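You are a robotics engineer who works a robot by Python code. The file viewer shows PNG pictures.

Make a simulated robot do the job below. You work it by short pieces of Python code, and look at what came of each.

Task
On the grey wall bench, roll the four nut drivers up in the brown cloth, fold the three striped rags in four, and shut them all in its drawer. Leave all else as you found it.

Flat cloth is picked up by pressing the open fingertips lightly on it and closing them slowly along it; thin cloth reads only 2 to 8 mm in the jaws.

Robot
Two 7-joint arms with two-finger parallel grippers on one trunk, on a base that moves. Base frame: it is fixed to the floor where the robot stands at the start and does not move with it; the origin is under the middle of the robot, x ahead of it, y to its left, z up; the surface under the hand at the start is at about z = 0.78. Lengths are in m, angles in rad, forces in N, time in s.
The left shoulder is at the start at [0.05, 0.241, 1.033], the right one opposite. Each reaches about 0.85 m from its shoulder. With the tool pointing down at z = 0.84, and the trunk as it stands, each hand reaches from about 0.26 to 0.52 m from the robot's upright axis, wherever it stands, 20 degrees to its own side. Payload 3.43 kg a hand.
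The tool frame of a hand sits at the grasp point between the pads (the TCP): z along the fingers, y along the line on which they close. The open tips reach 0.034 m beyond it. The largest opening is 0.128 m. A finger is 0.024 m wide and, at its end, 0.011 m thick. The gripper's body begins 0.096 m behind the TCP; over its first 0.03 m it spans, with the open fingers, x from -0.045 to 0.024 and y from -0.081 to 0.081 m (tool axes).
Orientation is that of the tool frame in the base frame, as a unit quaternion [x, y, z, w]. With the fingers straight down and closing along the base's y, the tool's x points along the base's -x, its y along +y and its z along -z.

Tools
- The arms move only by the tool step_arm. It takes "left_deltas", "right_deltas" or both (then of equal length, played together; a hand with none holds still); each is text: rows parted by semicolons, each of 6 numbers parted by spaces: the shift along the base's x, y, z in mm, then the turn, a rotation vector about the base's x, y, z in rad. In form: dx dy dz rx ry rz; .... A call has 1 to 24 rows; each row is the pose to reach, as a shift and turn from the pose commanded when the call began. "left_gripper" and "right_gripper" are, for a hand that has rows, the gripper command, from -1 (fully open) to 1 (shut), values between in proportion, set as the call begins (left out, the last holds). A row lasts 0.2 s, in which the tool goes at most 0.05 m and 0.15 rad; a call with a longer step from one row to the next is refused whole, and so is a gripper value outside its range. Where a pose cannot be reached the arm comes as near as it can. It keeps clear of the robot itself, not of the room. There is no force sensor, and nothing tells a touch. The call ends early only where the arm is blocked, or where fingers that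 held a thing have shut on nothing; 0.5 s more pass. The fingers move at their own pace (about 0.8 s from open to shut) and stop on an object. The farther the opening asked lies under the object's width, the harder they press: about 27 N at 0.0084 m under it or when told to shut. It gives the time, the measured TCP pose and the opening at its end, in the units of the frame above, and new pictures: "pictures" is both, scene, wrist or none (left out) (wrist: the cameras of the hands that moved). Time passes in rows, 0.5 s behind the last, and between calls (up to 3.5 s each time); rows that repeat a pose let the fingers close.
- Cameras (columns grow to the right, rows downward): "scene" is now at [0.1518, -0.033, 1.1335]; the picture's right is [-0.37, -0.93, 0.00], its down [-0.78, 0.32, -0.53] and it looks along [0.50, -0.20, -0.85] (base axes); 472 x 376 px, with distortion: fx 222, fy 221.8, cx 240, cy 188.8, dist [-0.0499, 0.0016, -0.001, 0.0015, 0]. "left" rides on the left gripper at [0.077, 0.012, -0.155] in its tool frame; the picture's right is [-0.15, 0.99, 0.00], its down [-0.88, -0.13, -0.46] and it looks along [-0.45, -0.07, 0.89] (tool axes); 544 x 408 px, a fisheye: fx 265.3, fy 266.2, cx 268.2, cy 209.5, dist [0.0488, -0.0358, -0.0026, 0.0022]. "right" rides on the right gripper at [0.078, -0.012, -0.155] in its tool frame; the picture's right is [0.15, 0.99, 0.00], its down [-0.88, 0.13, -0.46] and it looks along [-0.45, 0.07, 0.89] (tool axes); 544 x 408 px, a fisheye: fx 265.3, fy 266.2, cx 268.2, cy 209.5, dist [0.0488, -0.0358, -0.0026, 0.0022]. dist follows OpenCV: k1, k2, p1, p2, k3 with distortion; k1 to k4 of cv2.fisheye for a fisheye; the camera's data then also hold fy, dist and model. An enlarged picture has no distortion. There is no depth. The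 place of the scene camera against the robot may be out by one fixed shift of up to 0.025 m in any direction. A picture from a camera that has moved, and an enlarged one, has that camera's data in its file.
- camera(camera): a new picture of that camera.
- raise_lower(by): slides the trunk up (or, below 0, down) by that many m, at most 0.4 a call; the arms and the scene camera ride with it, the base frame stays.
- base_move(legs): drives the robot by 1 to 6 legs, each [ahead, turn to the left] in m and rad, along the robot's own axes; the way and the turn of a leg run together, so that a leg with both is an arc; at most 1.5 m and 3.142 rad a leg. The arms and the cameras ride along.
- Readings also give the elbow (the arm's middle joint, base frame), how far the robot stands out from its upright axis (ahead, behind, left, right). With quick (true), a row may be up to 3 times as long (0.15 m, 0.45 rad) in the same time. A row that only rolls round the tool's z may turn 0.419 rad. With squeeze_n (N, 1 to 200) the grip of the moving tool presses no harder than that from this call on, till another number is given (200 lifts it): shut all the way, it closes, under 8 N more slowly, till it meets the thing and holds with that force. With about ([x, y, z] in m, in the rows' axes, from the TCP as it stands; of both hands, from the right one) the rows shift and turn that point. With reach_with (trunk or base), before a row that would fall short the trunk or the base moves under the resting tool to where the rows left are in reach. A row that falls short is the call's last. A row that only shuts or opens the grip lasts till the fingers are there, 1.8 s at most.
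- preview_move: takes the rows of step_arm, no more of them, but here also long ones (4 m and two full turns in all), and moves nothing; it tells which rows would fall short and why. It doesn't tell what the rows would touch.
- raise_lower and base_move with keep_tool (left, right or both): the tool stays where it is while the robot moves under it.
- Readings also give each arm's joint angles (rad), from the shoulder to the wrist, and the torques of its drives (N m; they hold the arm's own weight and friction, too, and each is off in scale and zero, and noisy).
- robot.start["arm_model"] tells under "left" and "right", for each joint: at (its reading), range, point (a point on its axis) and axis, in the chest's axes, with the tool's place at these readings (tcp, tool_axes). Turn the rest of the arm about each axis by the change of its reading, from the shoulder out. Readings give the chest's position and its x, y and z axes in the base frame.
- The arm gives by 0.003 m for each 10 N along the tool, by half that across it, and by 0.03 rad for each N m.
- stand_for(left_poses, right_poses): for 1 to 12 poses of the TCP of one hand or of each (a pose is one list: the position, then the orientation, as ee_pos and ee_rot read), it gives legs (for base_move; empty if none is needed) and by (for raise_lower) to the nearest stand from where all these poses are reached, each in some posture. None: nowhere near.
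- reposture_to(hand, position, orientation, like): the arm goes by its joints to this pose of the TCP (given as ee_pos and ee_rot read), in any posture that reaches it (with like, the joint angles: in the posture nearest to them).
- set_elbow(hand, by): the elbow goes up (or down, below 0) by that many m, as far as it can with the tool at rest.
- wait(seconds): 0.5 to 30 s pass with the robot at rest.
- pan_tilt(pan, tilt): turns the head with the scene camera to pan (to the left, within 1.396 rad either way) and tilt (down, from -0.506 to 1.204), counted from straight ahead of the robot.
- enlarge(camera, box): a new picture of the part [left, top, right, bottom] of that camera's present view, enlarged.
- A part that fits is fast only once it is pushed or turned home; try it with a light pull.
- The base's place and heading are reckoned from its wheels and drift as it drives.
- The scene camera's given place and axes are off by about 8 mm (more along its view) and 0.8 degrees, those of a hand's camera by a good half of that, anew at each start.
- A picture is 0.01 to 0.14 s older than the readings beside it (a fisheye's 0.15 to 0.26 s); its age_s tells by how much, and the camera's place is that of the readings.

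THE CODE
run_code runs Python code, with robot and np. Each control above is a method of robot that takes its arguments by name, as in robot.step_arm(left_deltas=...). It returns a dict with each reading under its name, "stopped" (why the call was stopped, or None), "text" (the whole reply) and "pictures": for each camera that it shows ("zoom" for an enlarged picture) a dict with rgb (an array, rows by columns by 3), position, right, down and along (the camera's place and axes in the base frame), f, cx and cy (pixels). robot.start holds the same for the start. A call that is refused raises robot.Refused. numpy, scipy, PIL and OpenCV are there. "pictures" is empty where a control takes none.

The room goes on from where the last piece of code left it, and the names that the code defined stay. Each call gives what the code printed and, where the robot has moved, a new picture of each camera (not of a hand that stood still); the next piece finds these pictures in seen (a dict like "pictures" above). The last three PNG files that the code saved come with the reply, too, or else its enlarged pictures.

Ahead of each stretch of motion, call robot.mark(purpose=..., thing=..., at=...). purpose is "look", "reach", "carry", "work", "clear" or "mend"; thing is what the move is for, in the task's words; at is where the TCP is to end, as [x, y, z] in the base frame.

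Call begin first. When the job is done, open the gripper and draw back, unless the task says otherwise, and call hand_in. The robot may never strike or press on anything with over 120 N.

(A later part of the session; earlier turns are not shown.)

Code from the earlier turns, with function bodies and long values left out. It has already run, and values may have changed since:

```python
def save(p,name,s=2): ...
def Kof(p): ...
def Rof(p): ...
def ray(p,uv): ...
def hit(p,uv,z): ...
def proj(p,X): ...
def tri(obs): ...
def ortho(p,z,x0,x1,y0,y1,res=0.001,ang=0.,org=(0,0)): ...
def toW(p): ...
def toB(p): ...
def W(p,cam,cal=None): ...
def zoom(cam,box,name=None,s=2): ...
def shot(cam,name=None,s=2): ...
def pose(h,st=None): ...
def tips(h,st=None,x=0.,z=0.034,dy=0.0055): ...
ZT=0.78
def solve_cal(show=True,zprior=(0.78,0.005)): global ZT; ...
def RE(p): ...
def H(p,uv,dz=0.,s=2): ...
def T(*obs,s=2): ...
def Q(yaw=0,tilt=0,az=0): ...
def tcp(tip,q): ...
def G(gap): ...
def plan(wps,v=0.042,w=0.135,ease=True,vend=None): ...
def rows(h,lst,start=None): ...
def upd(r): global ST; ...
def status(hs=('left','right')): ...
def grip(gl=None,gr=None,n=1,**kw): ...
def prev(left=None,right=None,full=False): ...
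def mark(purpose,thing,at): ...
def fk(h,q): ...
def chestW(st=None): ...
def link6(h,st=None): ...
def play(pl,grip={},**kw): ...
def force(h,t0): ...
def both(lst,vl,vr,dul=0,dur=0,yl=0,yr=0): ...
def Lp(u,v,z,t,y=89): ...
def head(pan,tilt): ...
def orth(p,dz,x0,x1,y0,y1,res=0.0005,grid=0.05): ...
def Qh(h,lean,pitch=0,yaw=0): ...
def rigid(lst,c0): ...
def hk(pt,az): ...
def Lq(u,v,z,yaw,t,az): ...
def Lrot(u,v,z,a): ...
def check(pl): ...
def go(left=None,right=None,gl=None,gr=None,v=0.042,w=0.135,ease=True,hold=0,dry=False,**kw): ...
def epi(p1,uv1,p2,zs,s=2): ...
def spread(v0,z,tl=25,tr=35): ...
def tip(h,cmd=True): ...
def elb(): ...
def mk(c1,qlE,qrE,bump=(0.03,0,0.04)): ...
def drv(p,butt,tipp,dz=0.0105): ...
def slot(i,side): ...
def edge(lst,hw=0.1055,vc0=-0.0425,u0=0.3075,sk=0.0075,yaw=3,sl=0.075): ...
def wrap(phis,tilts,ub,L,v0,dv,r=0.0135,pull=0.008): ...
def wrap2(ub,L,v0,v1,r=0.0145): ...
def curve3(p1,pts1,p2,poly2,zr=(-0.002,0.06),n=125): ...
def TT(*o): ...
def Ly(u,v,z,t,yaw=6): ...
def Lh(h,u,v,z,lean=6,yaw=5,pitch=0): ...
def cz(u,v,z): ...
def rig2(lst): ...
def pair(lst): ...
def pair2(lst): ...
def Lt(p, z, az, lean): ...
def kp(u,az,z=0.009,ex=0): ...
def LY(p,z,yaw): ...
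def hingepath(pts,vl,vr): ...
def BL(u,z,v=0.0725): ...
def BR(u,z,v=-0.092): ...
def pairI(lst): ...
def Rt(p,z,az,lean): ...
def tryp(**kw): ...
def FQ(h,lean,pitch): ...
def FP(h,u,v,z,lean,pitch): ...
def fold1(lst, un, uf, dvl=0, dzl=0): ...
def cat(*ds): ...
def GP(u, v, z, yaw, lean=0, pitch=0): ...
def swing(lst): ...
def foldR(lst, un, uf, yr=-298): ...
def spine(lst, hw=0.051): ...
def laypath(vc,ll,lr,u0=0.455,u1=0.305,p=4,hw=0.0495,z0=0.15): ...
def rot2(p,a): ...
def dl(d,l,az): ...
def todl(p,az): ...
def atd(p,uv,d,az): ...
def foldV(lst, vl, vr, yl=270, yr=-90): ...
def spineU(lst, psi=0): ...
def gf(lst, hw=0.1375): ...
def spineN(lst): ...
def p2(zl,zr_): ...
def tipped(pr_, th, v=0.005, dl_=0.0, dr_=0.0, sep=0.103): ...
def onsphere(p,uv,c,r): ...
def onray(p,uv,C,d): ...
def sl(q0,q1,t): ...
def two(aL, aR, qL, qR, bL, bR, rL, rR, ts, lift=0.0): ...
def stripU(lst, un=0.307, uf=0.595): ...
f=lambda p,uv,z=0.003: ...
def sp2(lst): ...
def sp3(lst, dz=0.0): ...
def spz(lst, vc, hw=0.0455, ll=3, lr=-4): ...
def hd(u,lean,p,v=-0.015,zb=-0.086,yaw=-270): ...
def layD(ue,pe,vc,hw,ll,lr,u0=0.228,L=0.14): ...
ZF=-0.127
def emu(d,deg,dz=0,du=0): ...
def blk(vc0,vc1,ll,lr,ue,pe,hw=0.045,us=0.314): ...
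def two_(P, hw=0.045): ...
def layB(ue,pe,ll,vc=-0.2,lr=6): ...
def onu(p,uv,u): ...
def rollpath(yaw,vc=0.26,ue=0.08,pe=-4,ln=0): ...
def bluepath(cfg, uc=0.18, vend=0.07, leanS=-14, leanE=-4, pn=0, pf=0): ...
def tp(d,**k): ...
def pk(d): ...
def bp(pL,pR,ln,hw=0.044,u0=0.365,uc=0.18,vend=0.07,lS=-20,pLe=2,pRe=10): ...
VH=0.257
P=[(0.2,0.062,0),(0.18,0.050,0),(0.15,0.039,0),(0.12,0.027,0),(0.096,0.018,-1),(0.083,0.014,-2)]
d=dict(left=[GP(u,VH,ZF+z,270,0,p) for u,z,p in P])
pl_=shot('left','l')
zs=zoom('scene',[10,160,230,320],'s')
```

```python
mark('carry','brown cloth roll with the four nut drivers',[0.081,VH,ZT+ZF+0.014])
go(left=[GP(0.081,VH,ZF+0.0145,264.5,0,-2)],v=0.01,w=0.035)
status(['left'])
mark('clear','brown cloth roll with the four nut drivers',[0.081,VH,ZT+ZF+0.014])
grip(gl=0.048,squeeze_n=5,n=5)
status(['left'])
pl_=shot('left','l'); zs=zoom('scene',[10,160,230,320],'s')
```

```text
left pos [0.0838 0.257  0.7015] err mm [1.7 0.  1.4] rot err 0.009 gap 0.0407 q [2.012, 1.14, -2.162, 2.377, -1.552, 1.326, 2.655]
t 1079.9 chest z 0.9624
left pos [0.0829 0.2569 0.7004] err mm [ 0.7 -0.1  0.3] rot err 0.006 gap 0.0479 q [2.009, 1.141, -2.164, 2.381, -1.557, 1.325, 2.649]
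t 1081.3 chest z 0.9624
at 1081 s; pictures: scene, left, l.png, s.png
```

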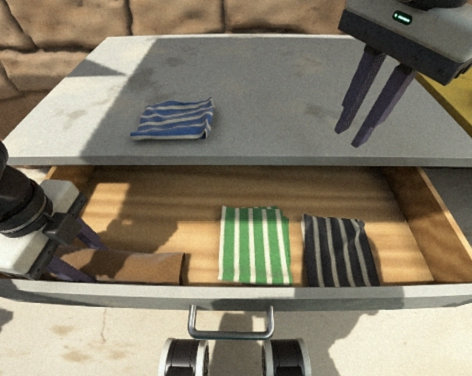

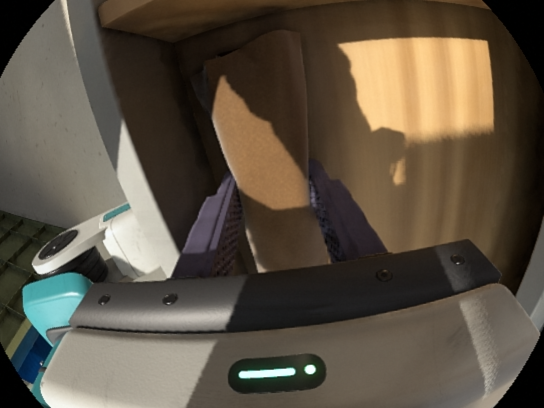

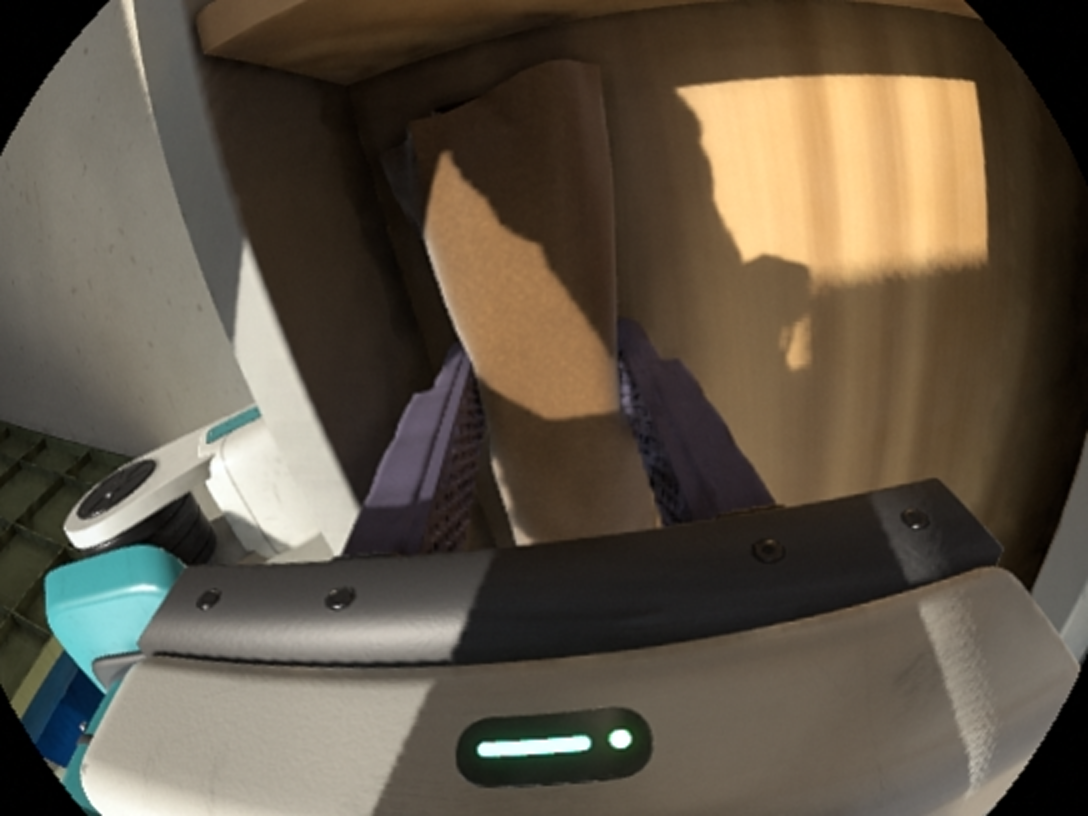

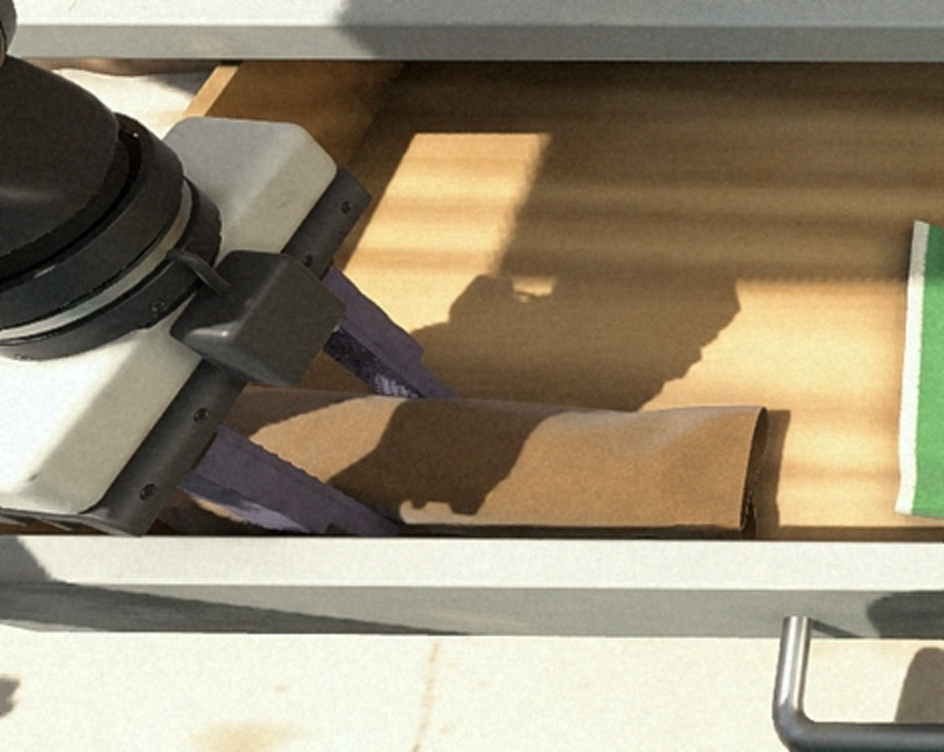

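```python
print('panel inner top',[f(pl_,uv,-0.027) for uv in [(203,55),(245,240),(320,440),(358,505)]])
go(left=[GP(0.0815,VH,ZF+0.0148,264.5,0,-4)],gl=0.061,v=0.01,w=0.03,hold=3)
status(['left'])
pl_=shot('left','l')
```

```text
panel inner top [array([0.037 , 0.3732]), array([0.034, 0.331]), array([0.0322, 0.2825]), array([0.0339, 0.263 ])]
left pos [0.0851 0.257  0.7003] err mm [ 1.2 -0.   0. ] rot err 0.004 gap 0.0608 q [2.002, 1.119, -2.159, 2.34, -1.511, 1.333, 2.62]
t 1082.4 chest z 0.9624
at 1082 s; pictures: scene, left, l.png
```

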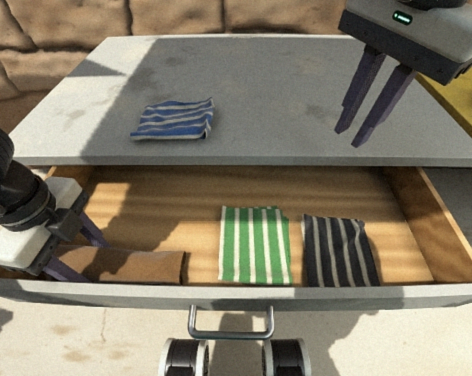

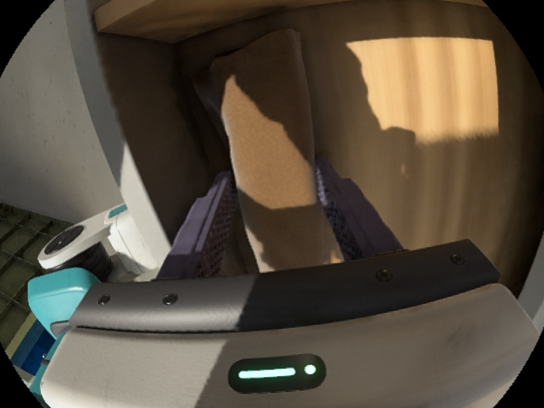

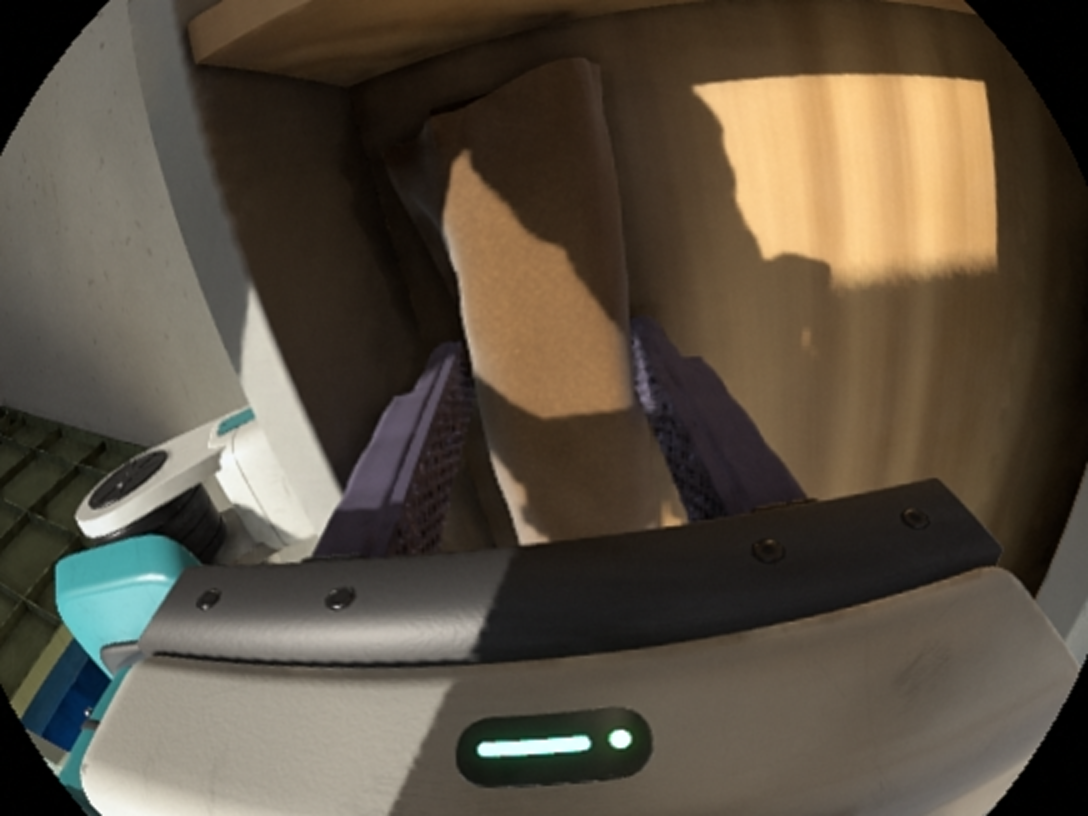

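```python
zl=zoom('left',[190,120,370,280],'l0')
go(left=[GP(0.0865,VH,ZF+0.016,264.5,0,-4)],gl=0.072,v=0.004,hold=3)
status(['left'])
pl_=shot('left','l'); zs=zoom('scene',[10,160,230,320],'s')
```

```text
left pos [0.0898 0.2571 0.7014] err mm [ 0.9  0.1 -0.1] rot err 0.004 gap 0.0716 q [2.0, 1.112, -2.152, 2.325, -1.503, 1.335, 2.609]
t 1083.5 chest z 0.9624
at 1084 s; pictures: scene, left, l0.png, l.png, s.png
```

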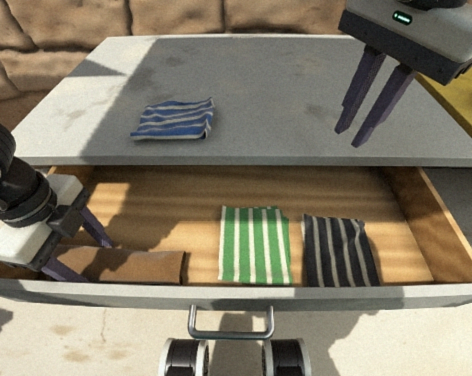

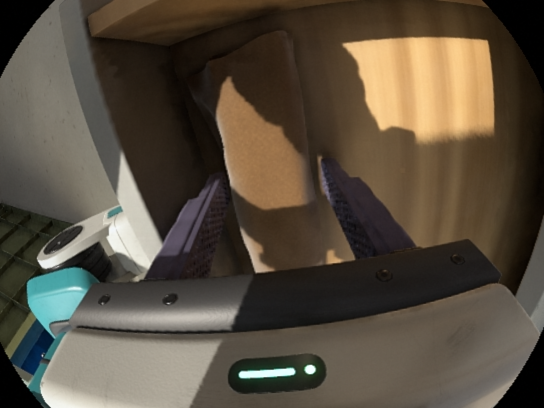

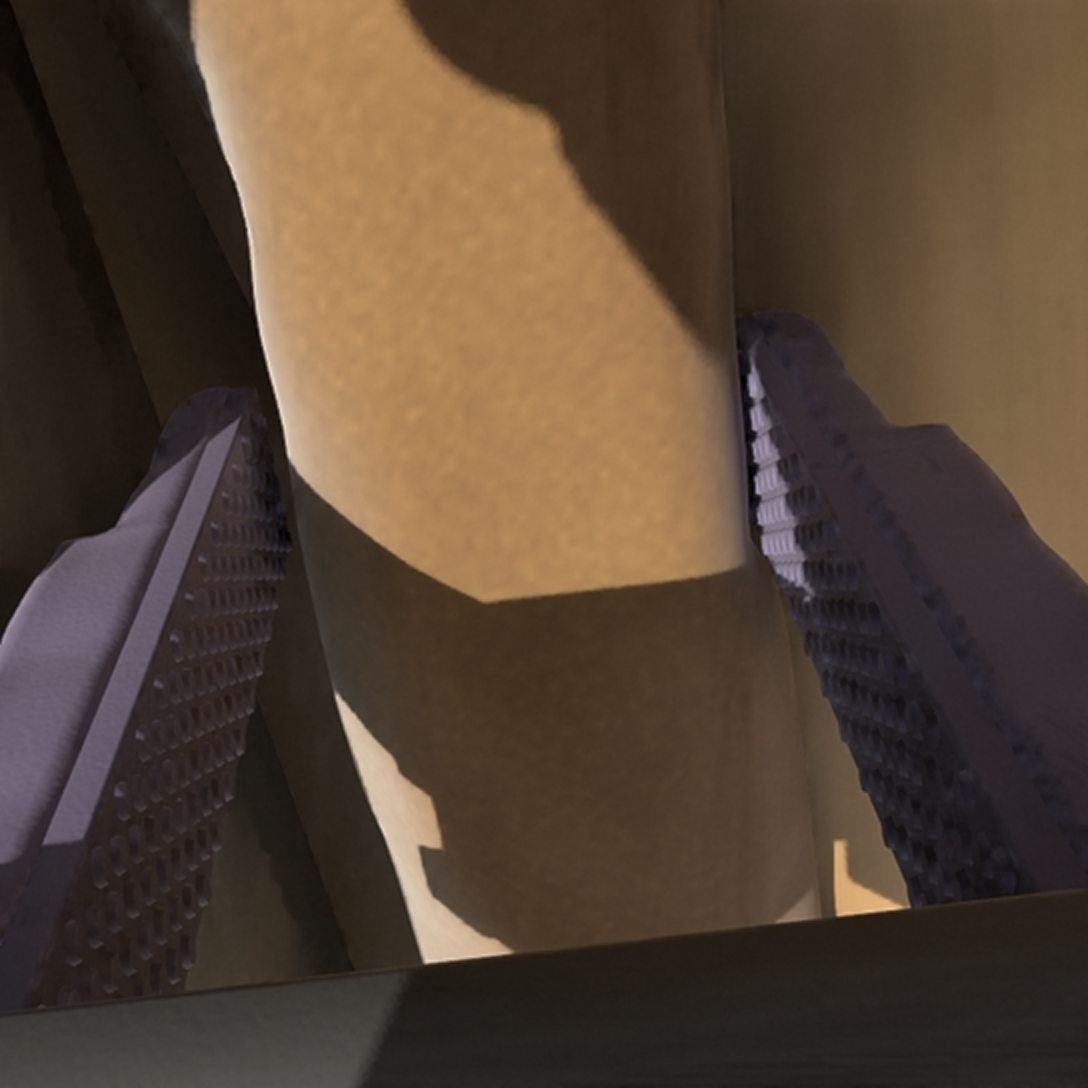

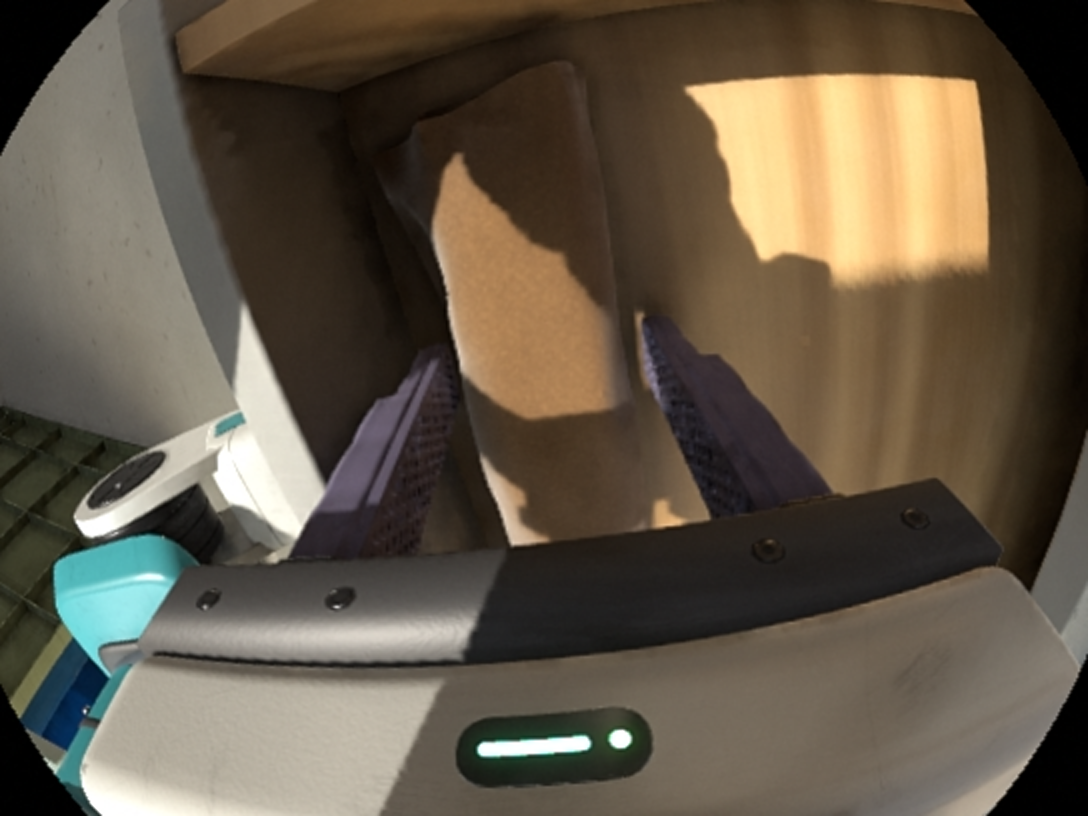

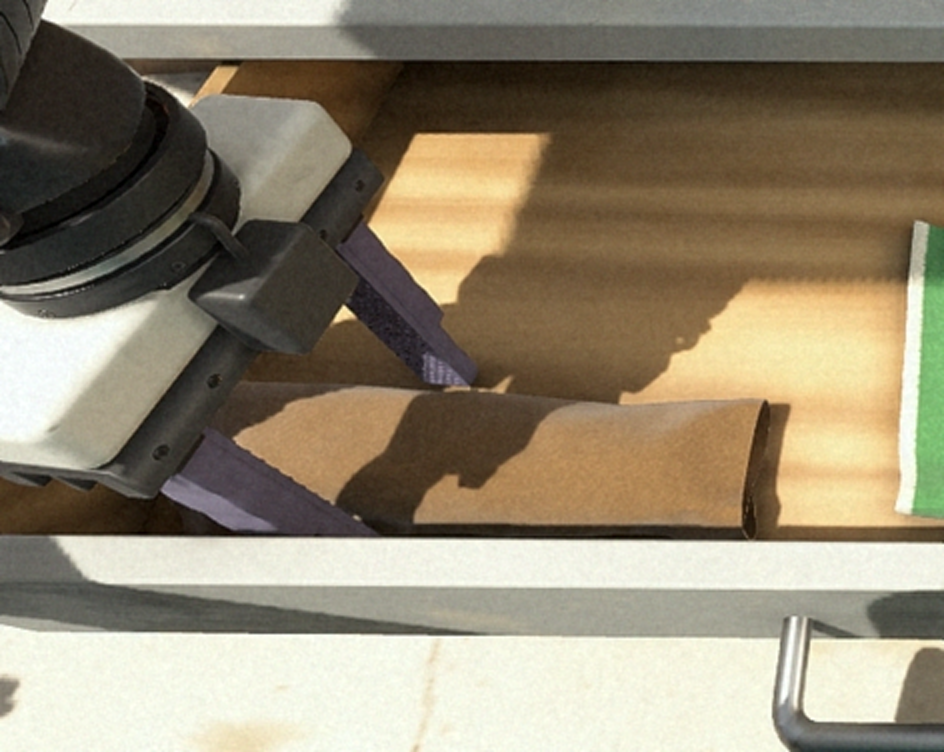

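```python
zs=zoom('scene',[122,85,227,155],'s'); zr=zoom('right',[430,10,544,170],'r')
```

```text
at 1084 s; pictures: s.png, r.png
```

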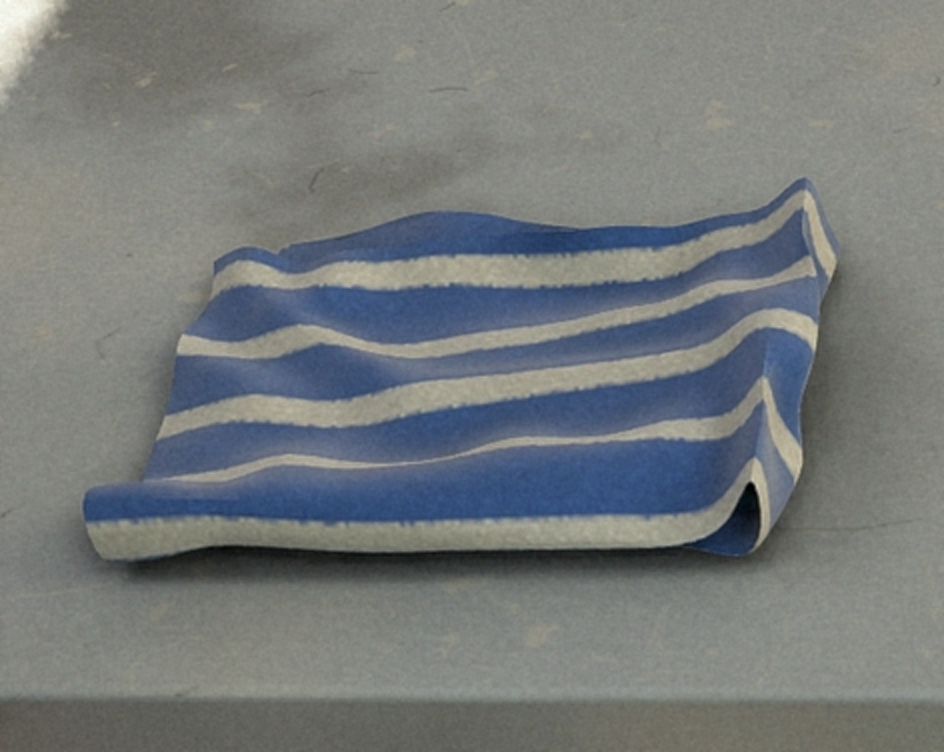

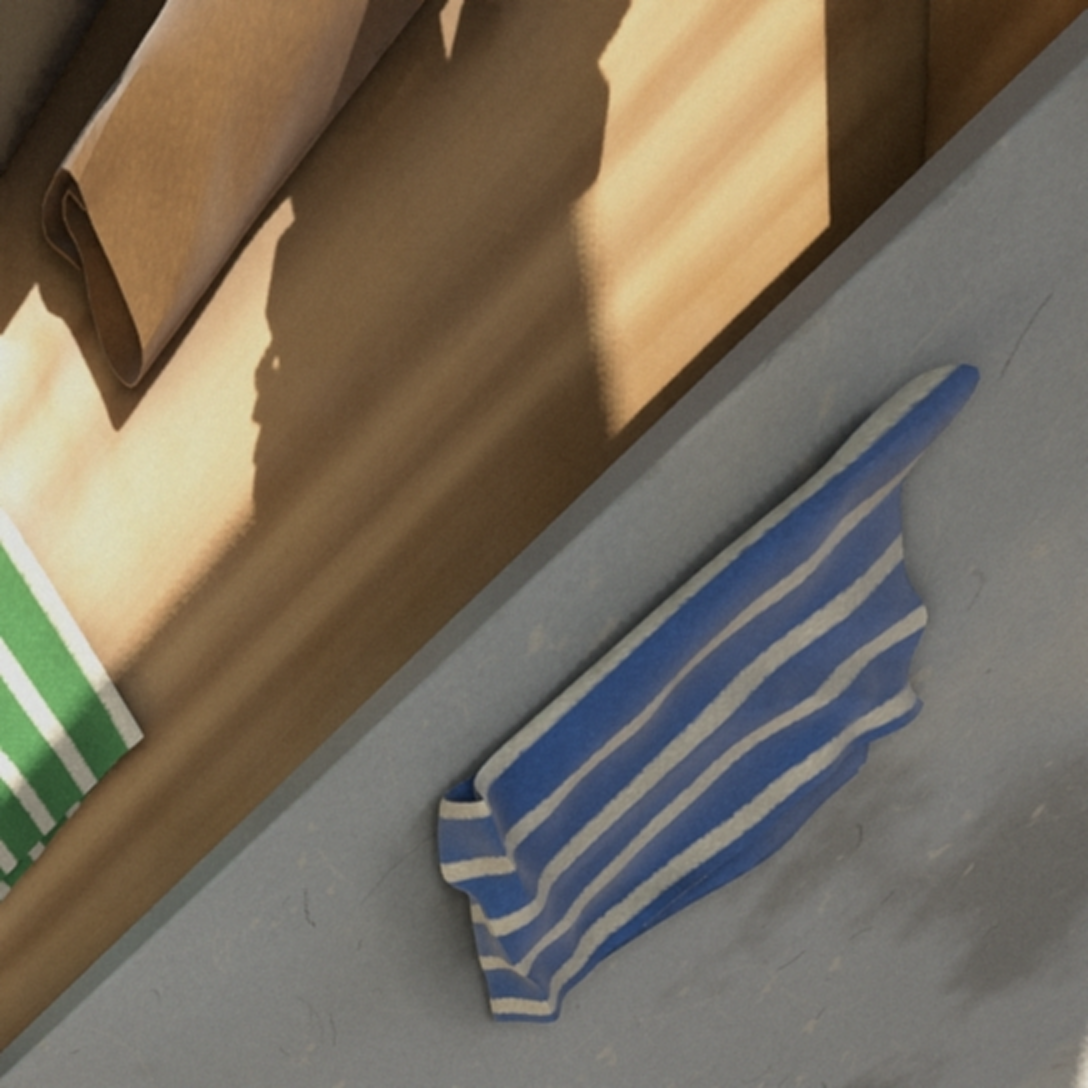

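```python
print('ridge',TT((zs,(752,480)),(zr,(478,792))),TT((zs,(805,180)),(zr,(557,1018))),TT((zs,(765,378)),(zr,(512,860))))
print('base',TT((zs,(760,545)),(zr,(441,803))),TT((zs,(800,475)),(zr,(443,872))),TT((zs,(832,272)),(zr,(491,1005))))
print('left corner',TT((zs,(84,500)),(zr,(975,372))))
d=dict(left=[GP(0.089,VH,ZF+0.065,264.5,0,-4),GP(0.11,0.255,0.0,258,0,-2),GP(0.2,0.235,0.06,235,0,2),GP(0.33,0.19,0.07,212,-2,6)],
       right=[GP(0.222,-0.175,0.08,-52,0,6),GP(0.23,-0.16,0.08,-42,0,8),GP(0.245,-0.12,0.075,-25,-1,11),GP(0.275,-0.06,0.07,-8,-3,14)])
print(tp(d))
mark('reach','blue striped rag',[0.33,0.19,ZT+0.07])
go(**d,v=[0.018,0.035,0.042,0.042],squeeze_n=200)
status()
ps=shot('scene','s');pl_=shot('left','l'); pr_=shot('right','r')
```

```text
ridge (array([0.2991, 0.0532, 0.027 ]), array([0.8, 0.8])) (array([0.4256, 0.0525, 0.0262]), array([0.4, 0.4])) (array([0.3314, 0.053 , 0.0308]), array([0.5, 0.5]))
base (array([0.305 , 0.0554, 0.0053]), array([0.3, 0.3])) (array([0.3351, 0.0491, 0.0021]), array([0.5, 0.5])) (array([0.419 , 0.0468, 0.0031]), array([0.3, 0.3]))
left corner (array([0.3063, 0.2069, 0.0176]), array([0.1, 0.1]))
OK
left pos [0.3274 0.1889 0.8824] err mm [1.  0.1 0. ] rot err 0.006 gap 0.0716 q [2.047, 0.51, -1.838, 1.333, -1.26, 1.6, 1.33]
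right pos [ 0.2659 -0.0619  0.8817] err mm [-0.9 -0.2  0.2] rot err 0.009 gap 0.0223 q [1.895, 0.429, -1.511, 1.67, -1.478, 1.613, -1.733]
t 1086.4 chest z 0.9626
at 1086 s; pictures: scene, right, left, s.png, l.png, r.png
```

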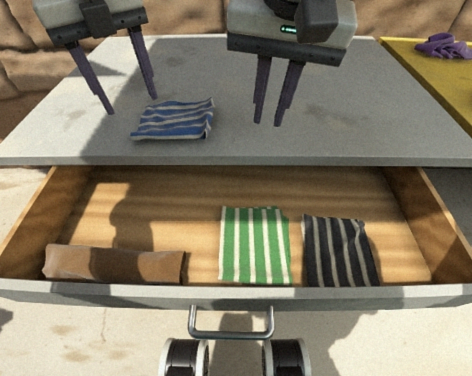

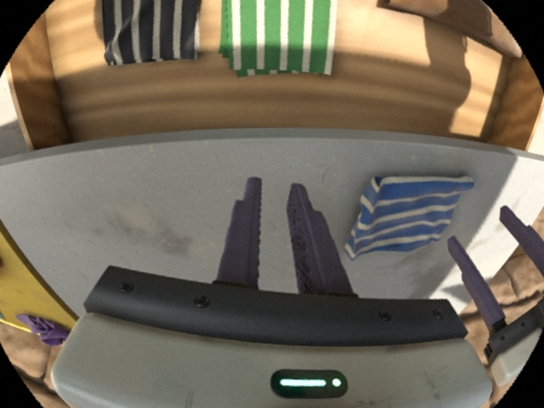

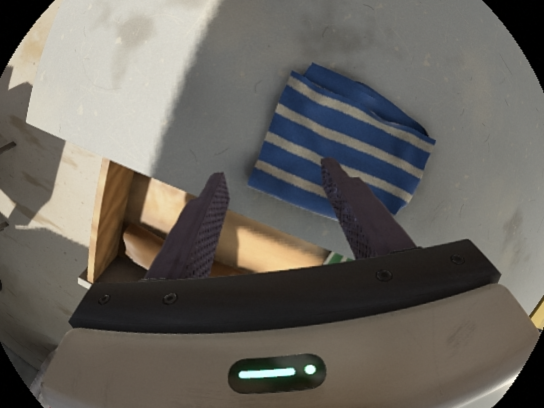

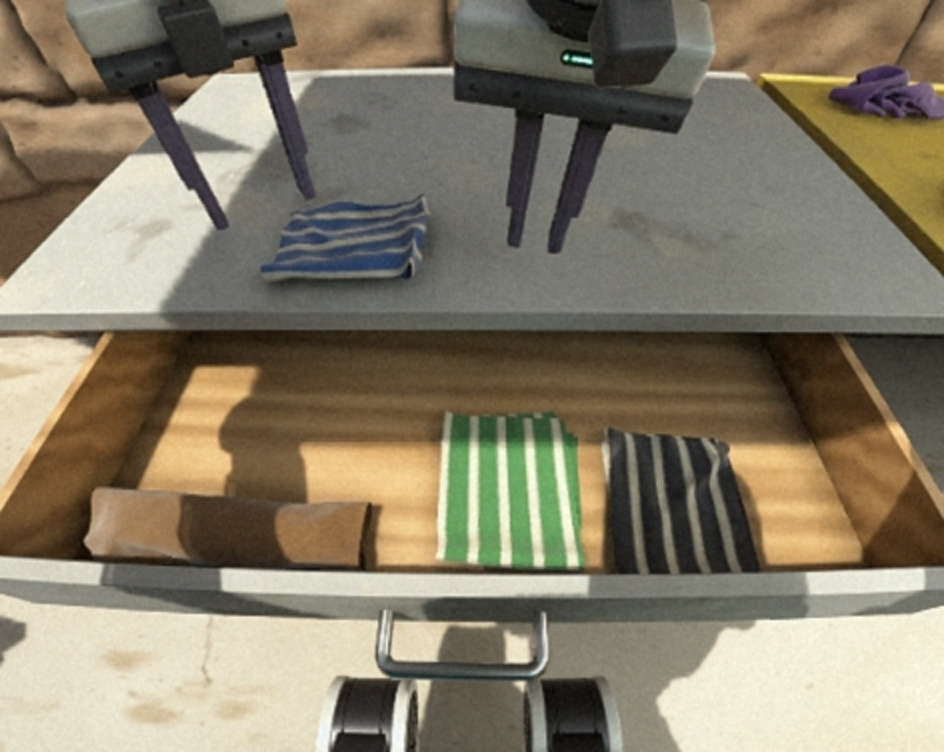

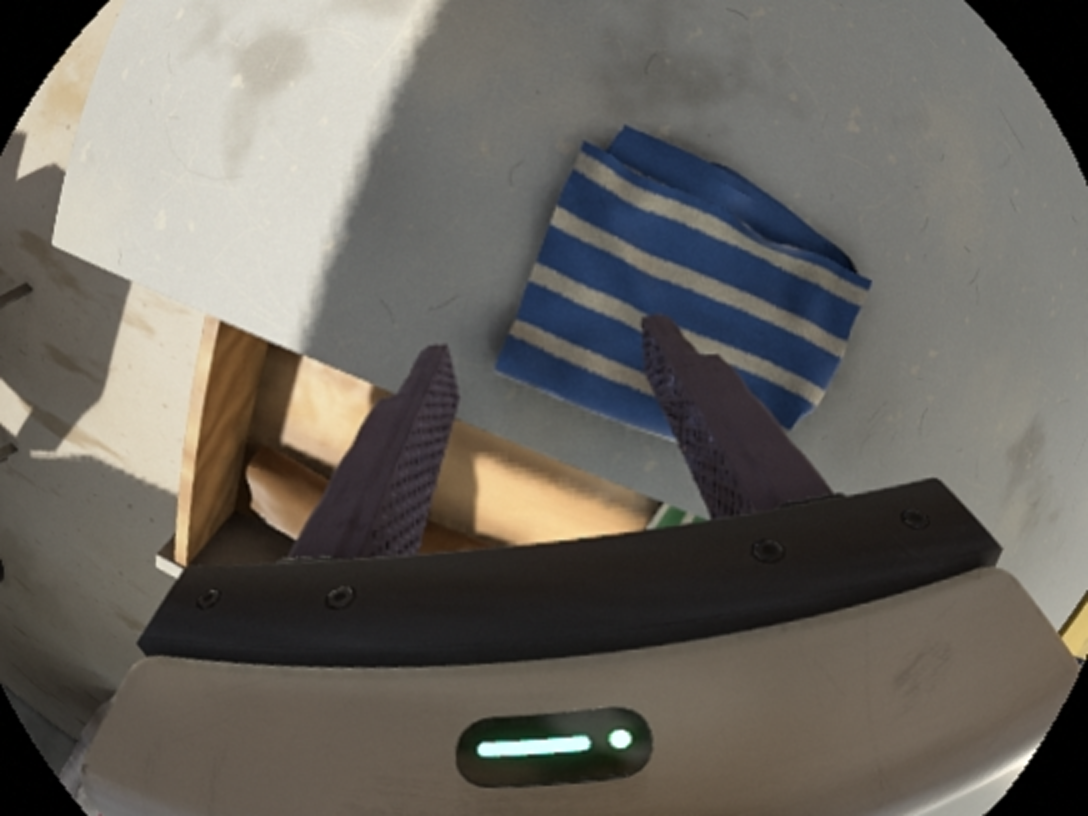

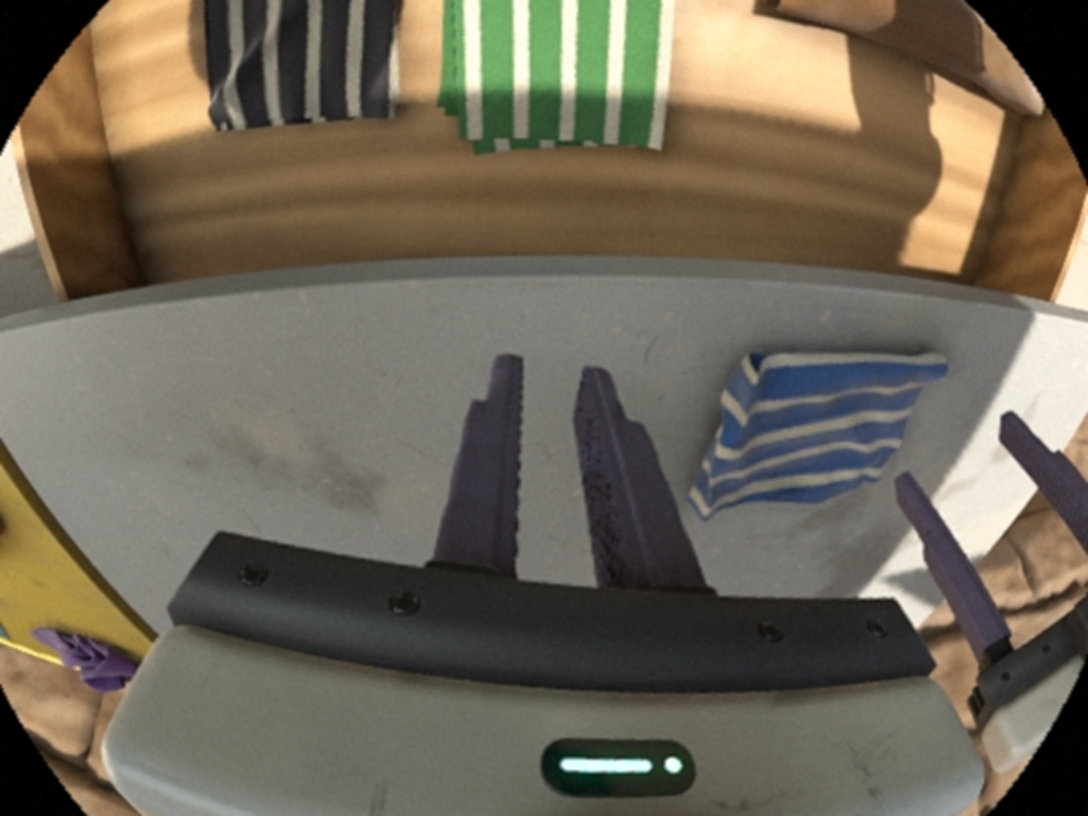

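```python
print('roll far side',[f(ps,uv,ZF+0.028) for uv in [(95,490),(180,493),(250,500),(320,504),(370,503)]])
print('blue',[f(pl_,uv,0.006) for uv in [(497,372),(584,142),(627,126),(720,165),(856,270)]])
d=dict(left=[GP(0.39,0.11,0.065,190,-2,8),GP(0.406,0.058,0.048,180,-2,8.5)],
       right=[GP(0.30,0.0,0.065,-3,-2,16),GP(0.32,0.058,0.05,0,-2,16.5)])
print(tp(d))
mark('reach','blue striped rag',[0.363,0.058,ZT+0.05])
go(**d,gl=0.04,gr=0.04,v=0.035)
status()
ps=shot('scene');pl_=shot('left'); pr_=shot('right')
zl=zoom('left',[130,90,400,290],'l'); zr=zoom('right',[170,100,440,300],'r')
```

```text
roll far side [array([0.1177, 0.3657]), array([0.1168, 0.2762]), array([0.111 , 0.2045]), array([0.108 , 0.1365]), array([0.1094, 0.0896])]
blue [array([0.2982, 0.2038]), array([0.4179, 0.2099]), array([0.4339, 0.1948]), array([0.438 , 0.1462]), array([0.4291, 0.0519])]
OK
left pos [0.4016 0.0569 0.8601] err mm [ 0.7  0.1 -0.1] rot err 0.004 gap 0.04 q [1.885, -0.007, -1.785, 0.689, -1.323, 1.585, 0.668]
right pos [0.3095 0.0567 0.8608] err mm [-0.9 -0.2 -0.4] rot err 0.009 gap 0.0403 q [1.854, 0.023, -1.557, 1.244, -1.571, 1.553, -1.895]
t 1088.1 chest z 0.9626
at 1088 s; pictures: scene, right, left, l.png, r.png
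```

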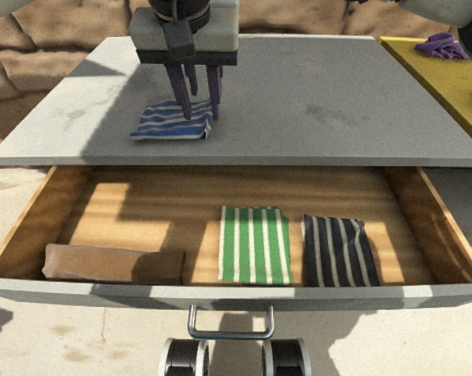

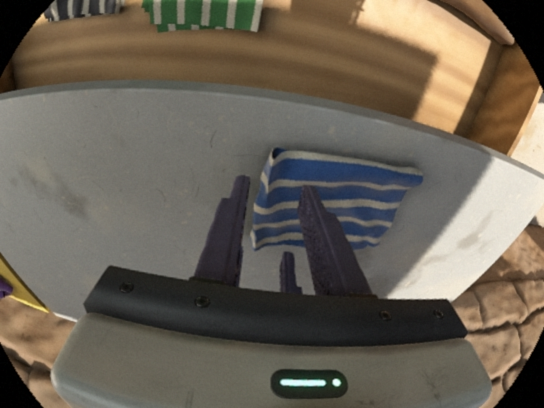

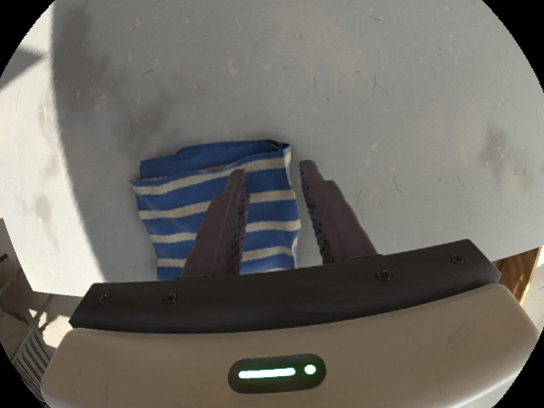

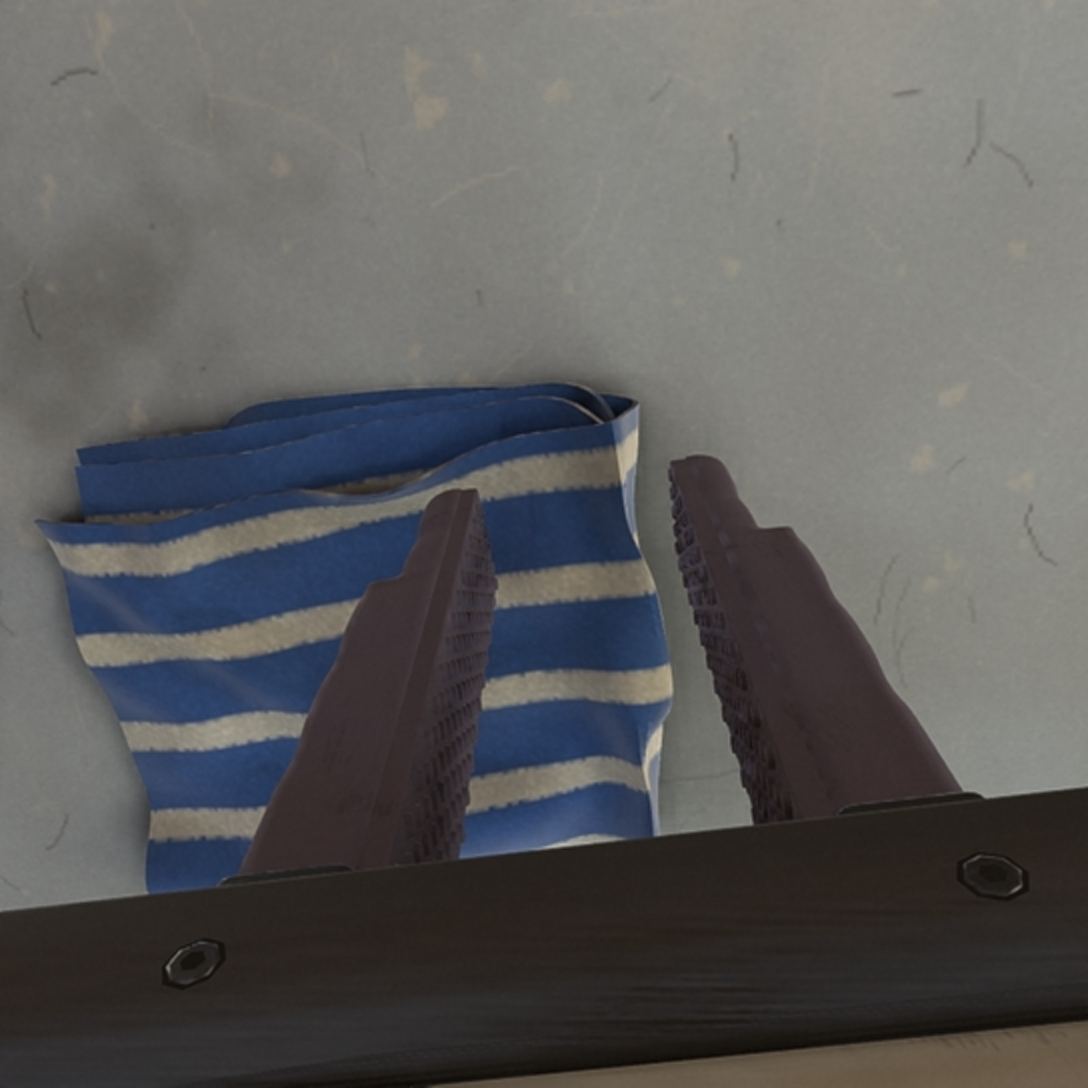

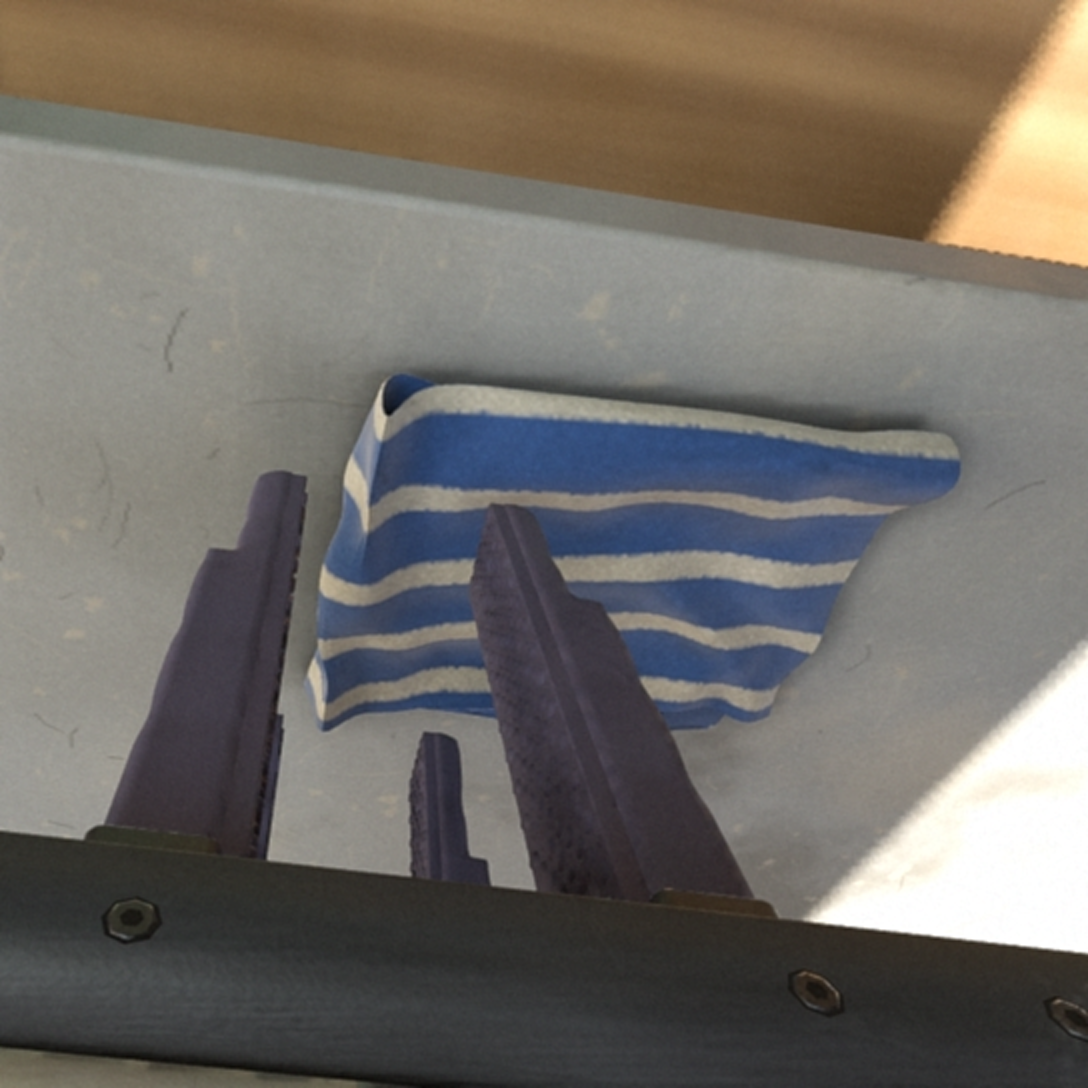

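```python
z2=zoom('left',[245,120,315,190],'l')
for z in (0.003,0.008,0.014):
    print(z,[f(zl,uv,z) for uv in [(612,420),(603,422),(580,385),(610,395),(228,420),(80,465),(78,450),(37,521)]])
```

```text
0.003 [array([0.4212, 0.0507]), array([0.421, 0.053]), array([0.431 , 0.0576]), array([0.4275, 0.0504]), array([0.4352, 0.15  ]), array([0.4293, 0.1933]), array([0.4333, 0.1926]), array([0.4162, 0.2103])]
0.008 [array([0.4218, 0.0506]), array([0.4216, 0.0529]), array([0.4313, 0.0574]), array([0.4279, 0.0503]), array([0.4355, 0.1479]), array([0.4297, 0.1903]), array([0.4336, 0.1895]), array([0.4169, 0.2069])]
0.014 [array([0.4225, 0.0505]), array([0.4223, 0.0527]), array([0.4318, 0.0571]), array([0.4284, 0.0502]), array([0.4358, 0.1453]), array([0.4302, 0.1866]), array([0.434 , 0.1859]), array([0.4177, 0.2028])]
at 1088 s; pictures: l.png
```

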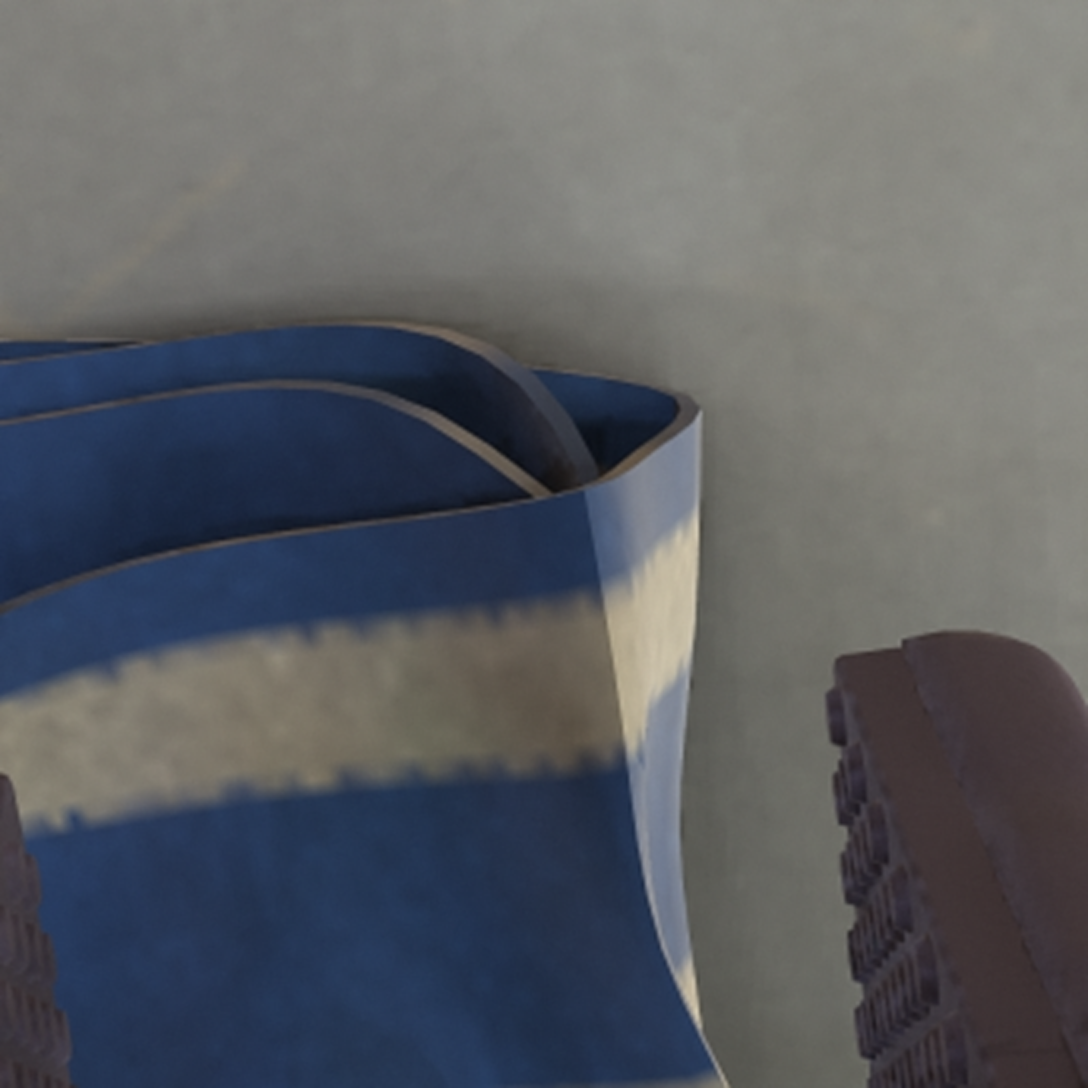

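```python
uL,uR,vs=0.405,0.319,0.0575
d=dict(left=[GP(uL,vs,0.02,180,-4,8.5),GP(uL,vs,0.0062,180,-4,8.5)],right=[GP(uR,vs+0.0015,0.021,0,-4,16.5),GP(uR,vs+0.0015,0.0078,0,-4,16.5)])
print(tp(d))
mark('reach','blue striped rag',[0.362,vs,ZT+0.007])
go(**d,gl=0.036,gr=0.036,v=[0.025,0.01])
status()
zl=zoom('left',[130,90,400,290],'l'); zr=zoom('right',[170,100,440,300],'r')
```

```text
OK
left pos [0.401  0.0558 0.8185] err mm [1.  0.6 0.2] rot err 0.004 gap 0.0356 q [1.829, 0.0, -1.82, 0.75, -1.36, 1.529, 0.714]
right pos [0.3091 0.0564 0.8192] err mm [-0.2 -0.3  0.3] rot err 0.010 gap 0.0364 q [1.782, 0.063, -1.59, 1.325, -1.621, 1.466, -1.845]
t 1089.2 chest z 0.9626
at 1089 s; pictures: scene, right, left, l.png, r.png
```

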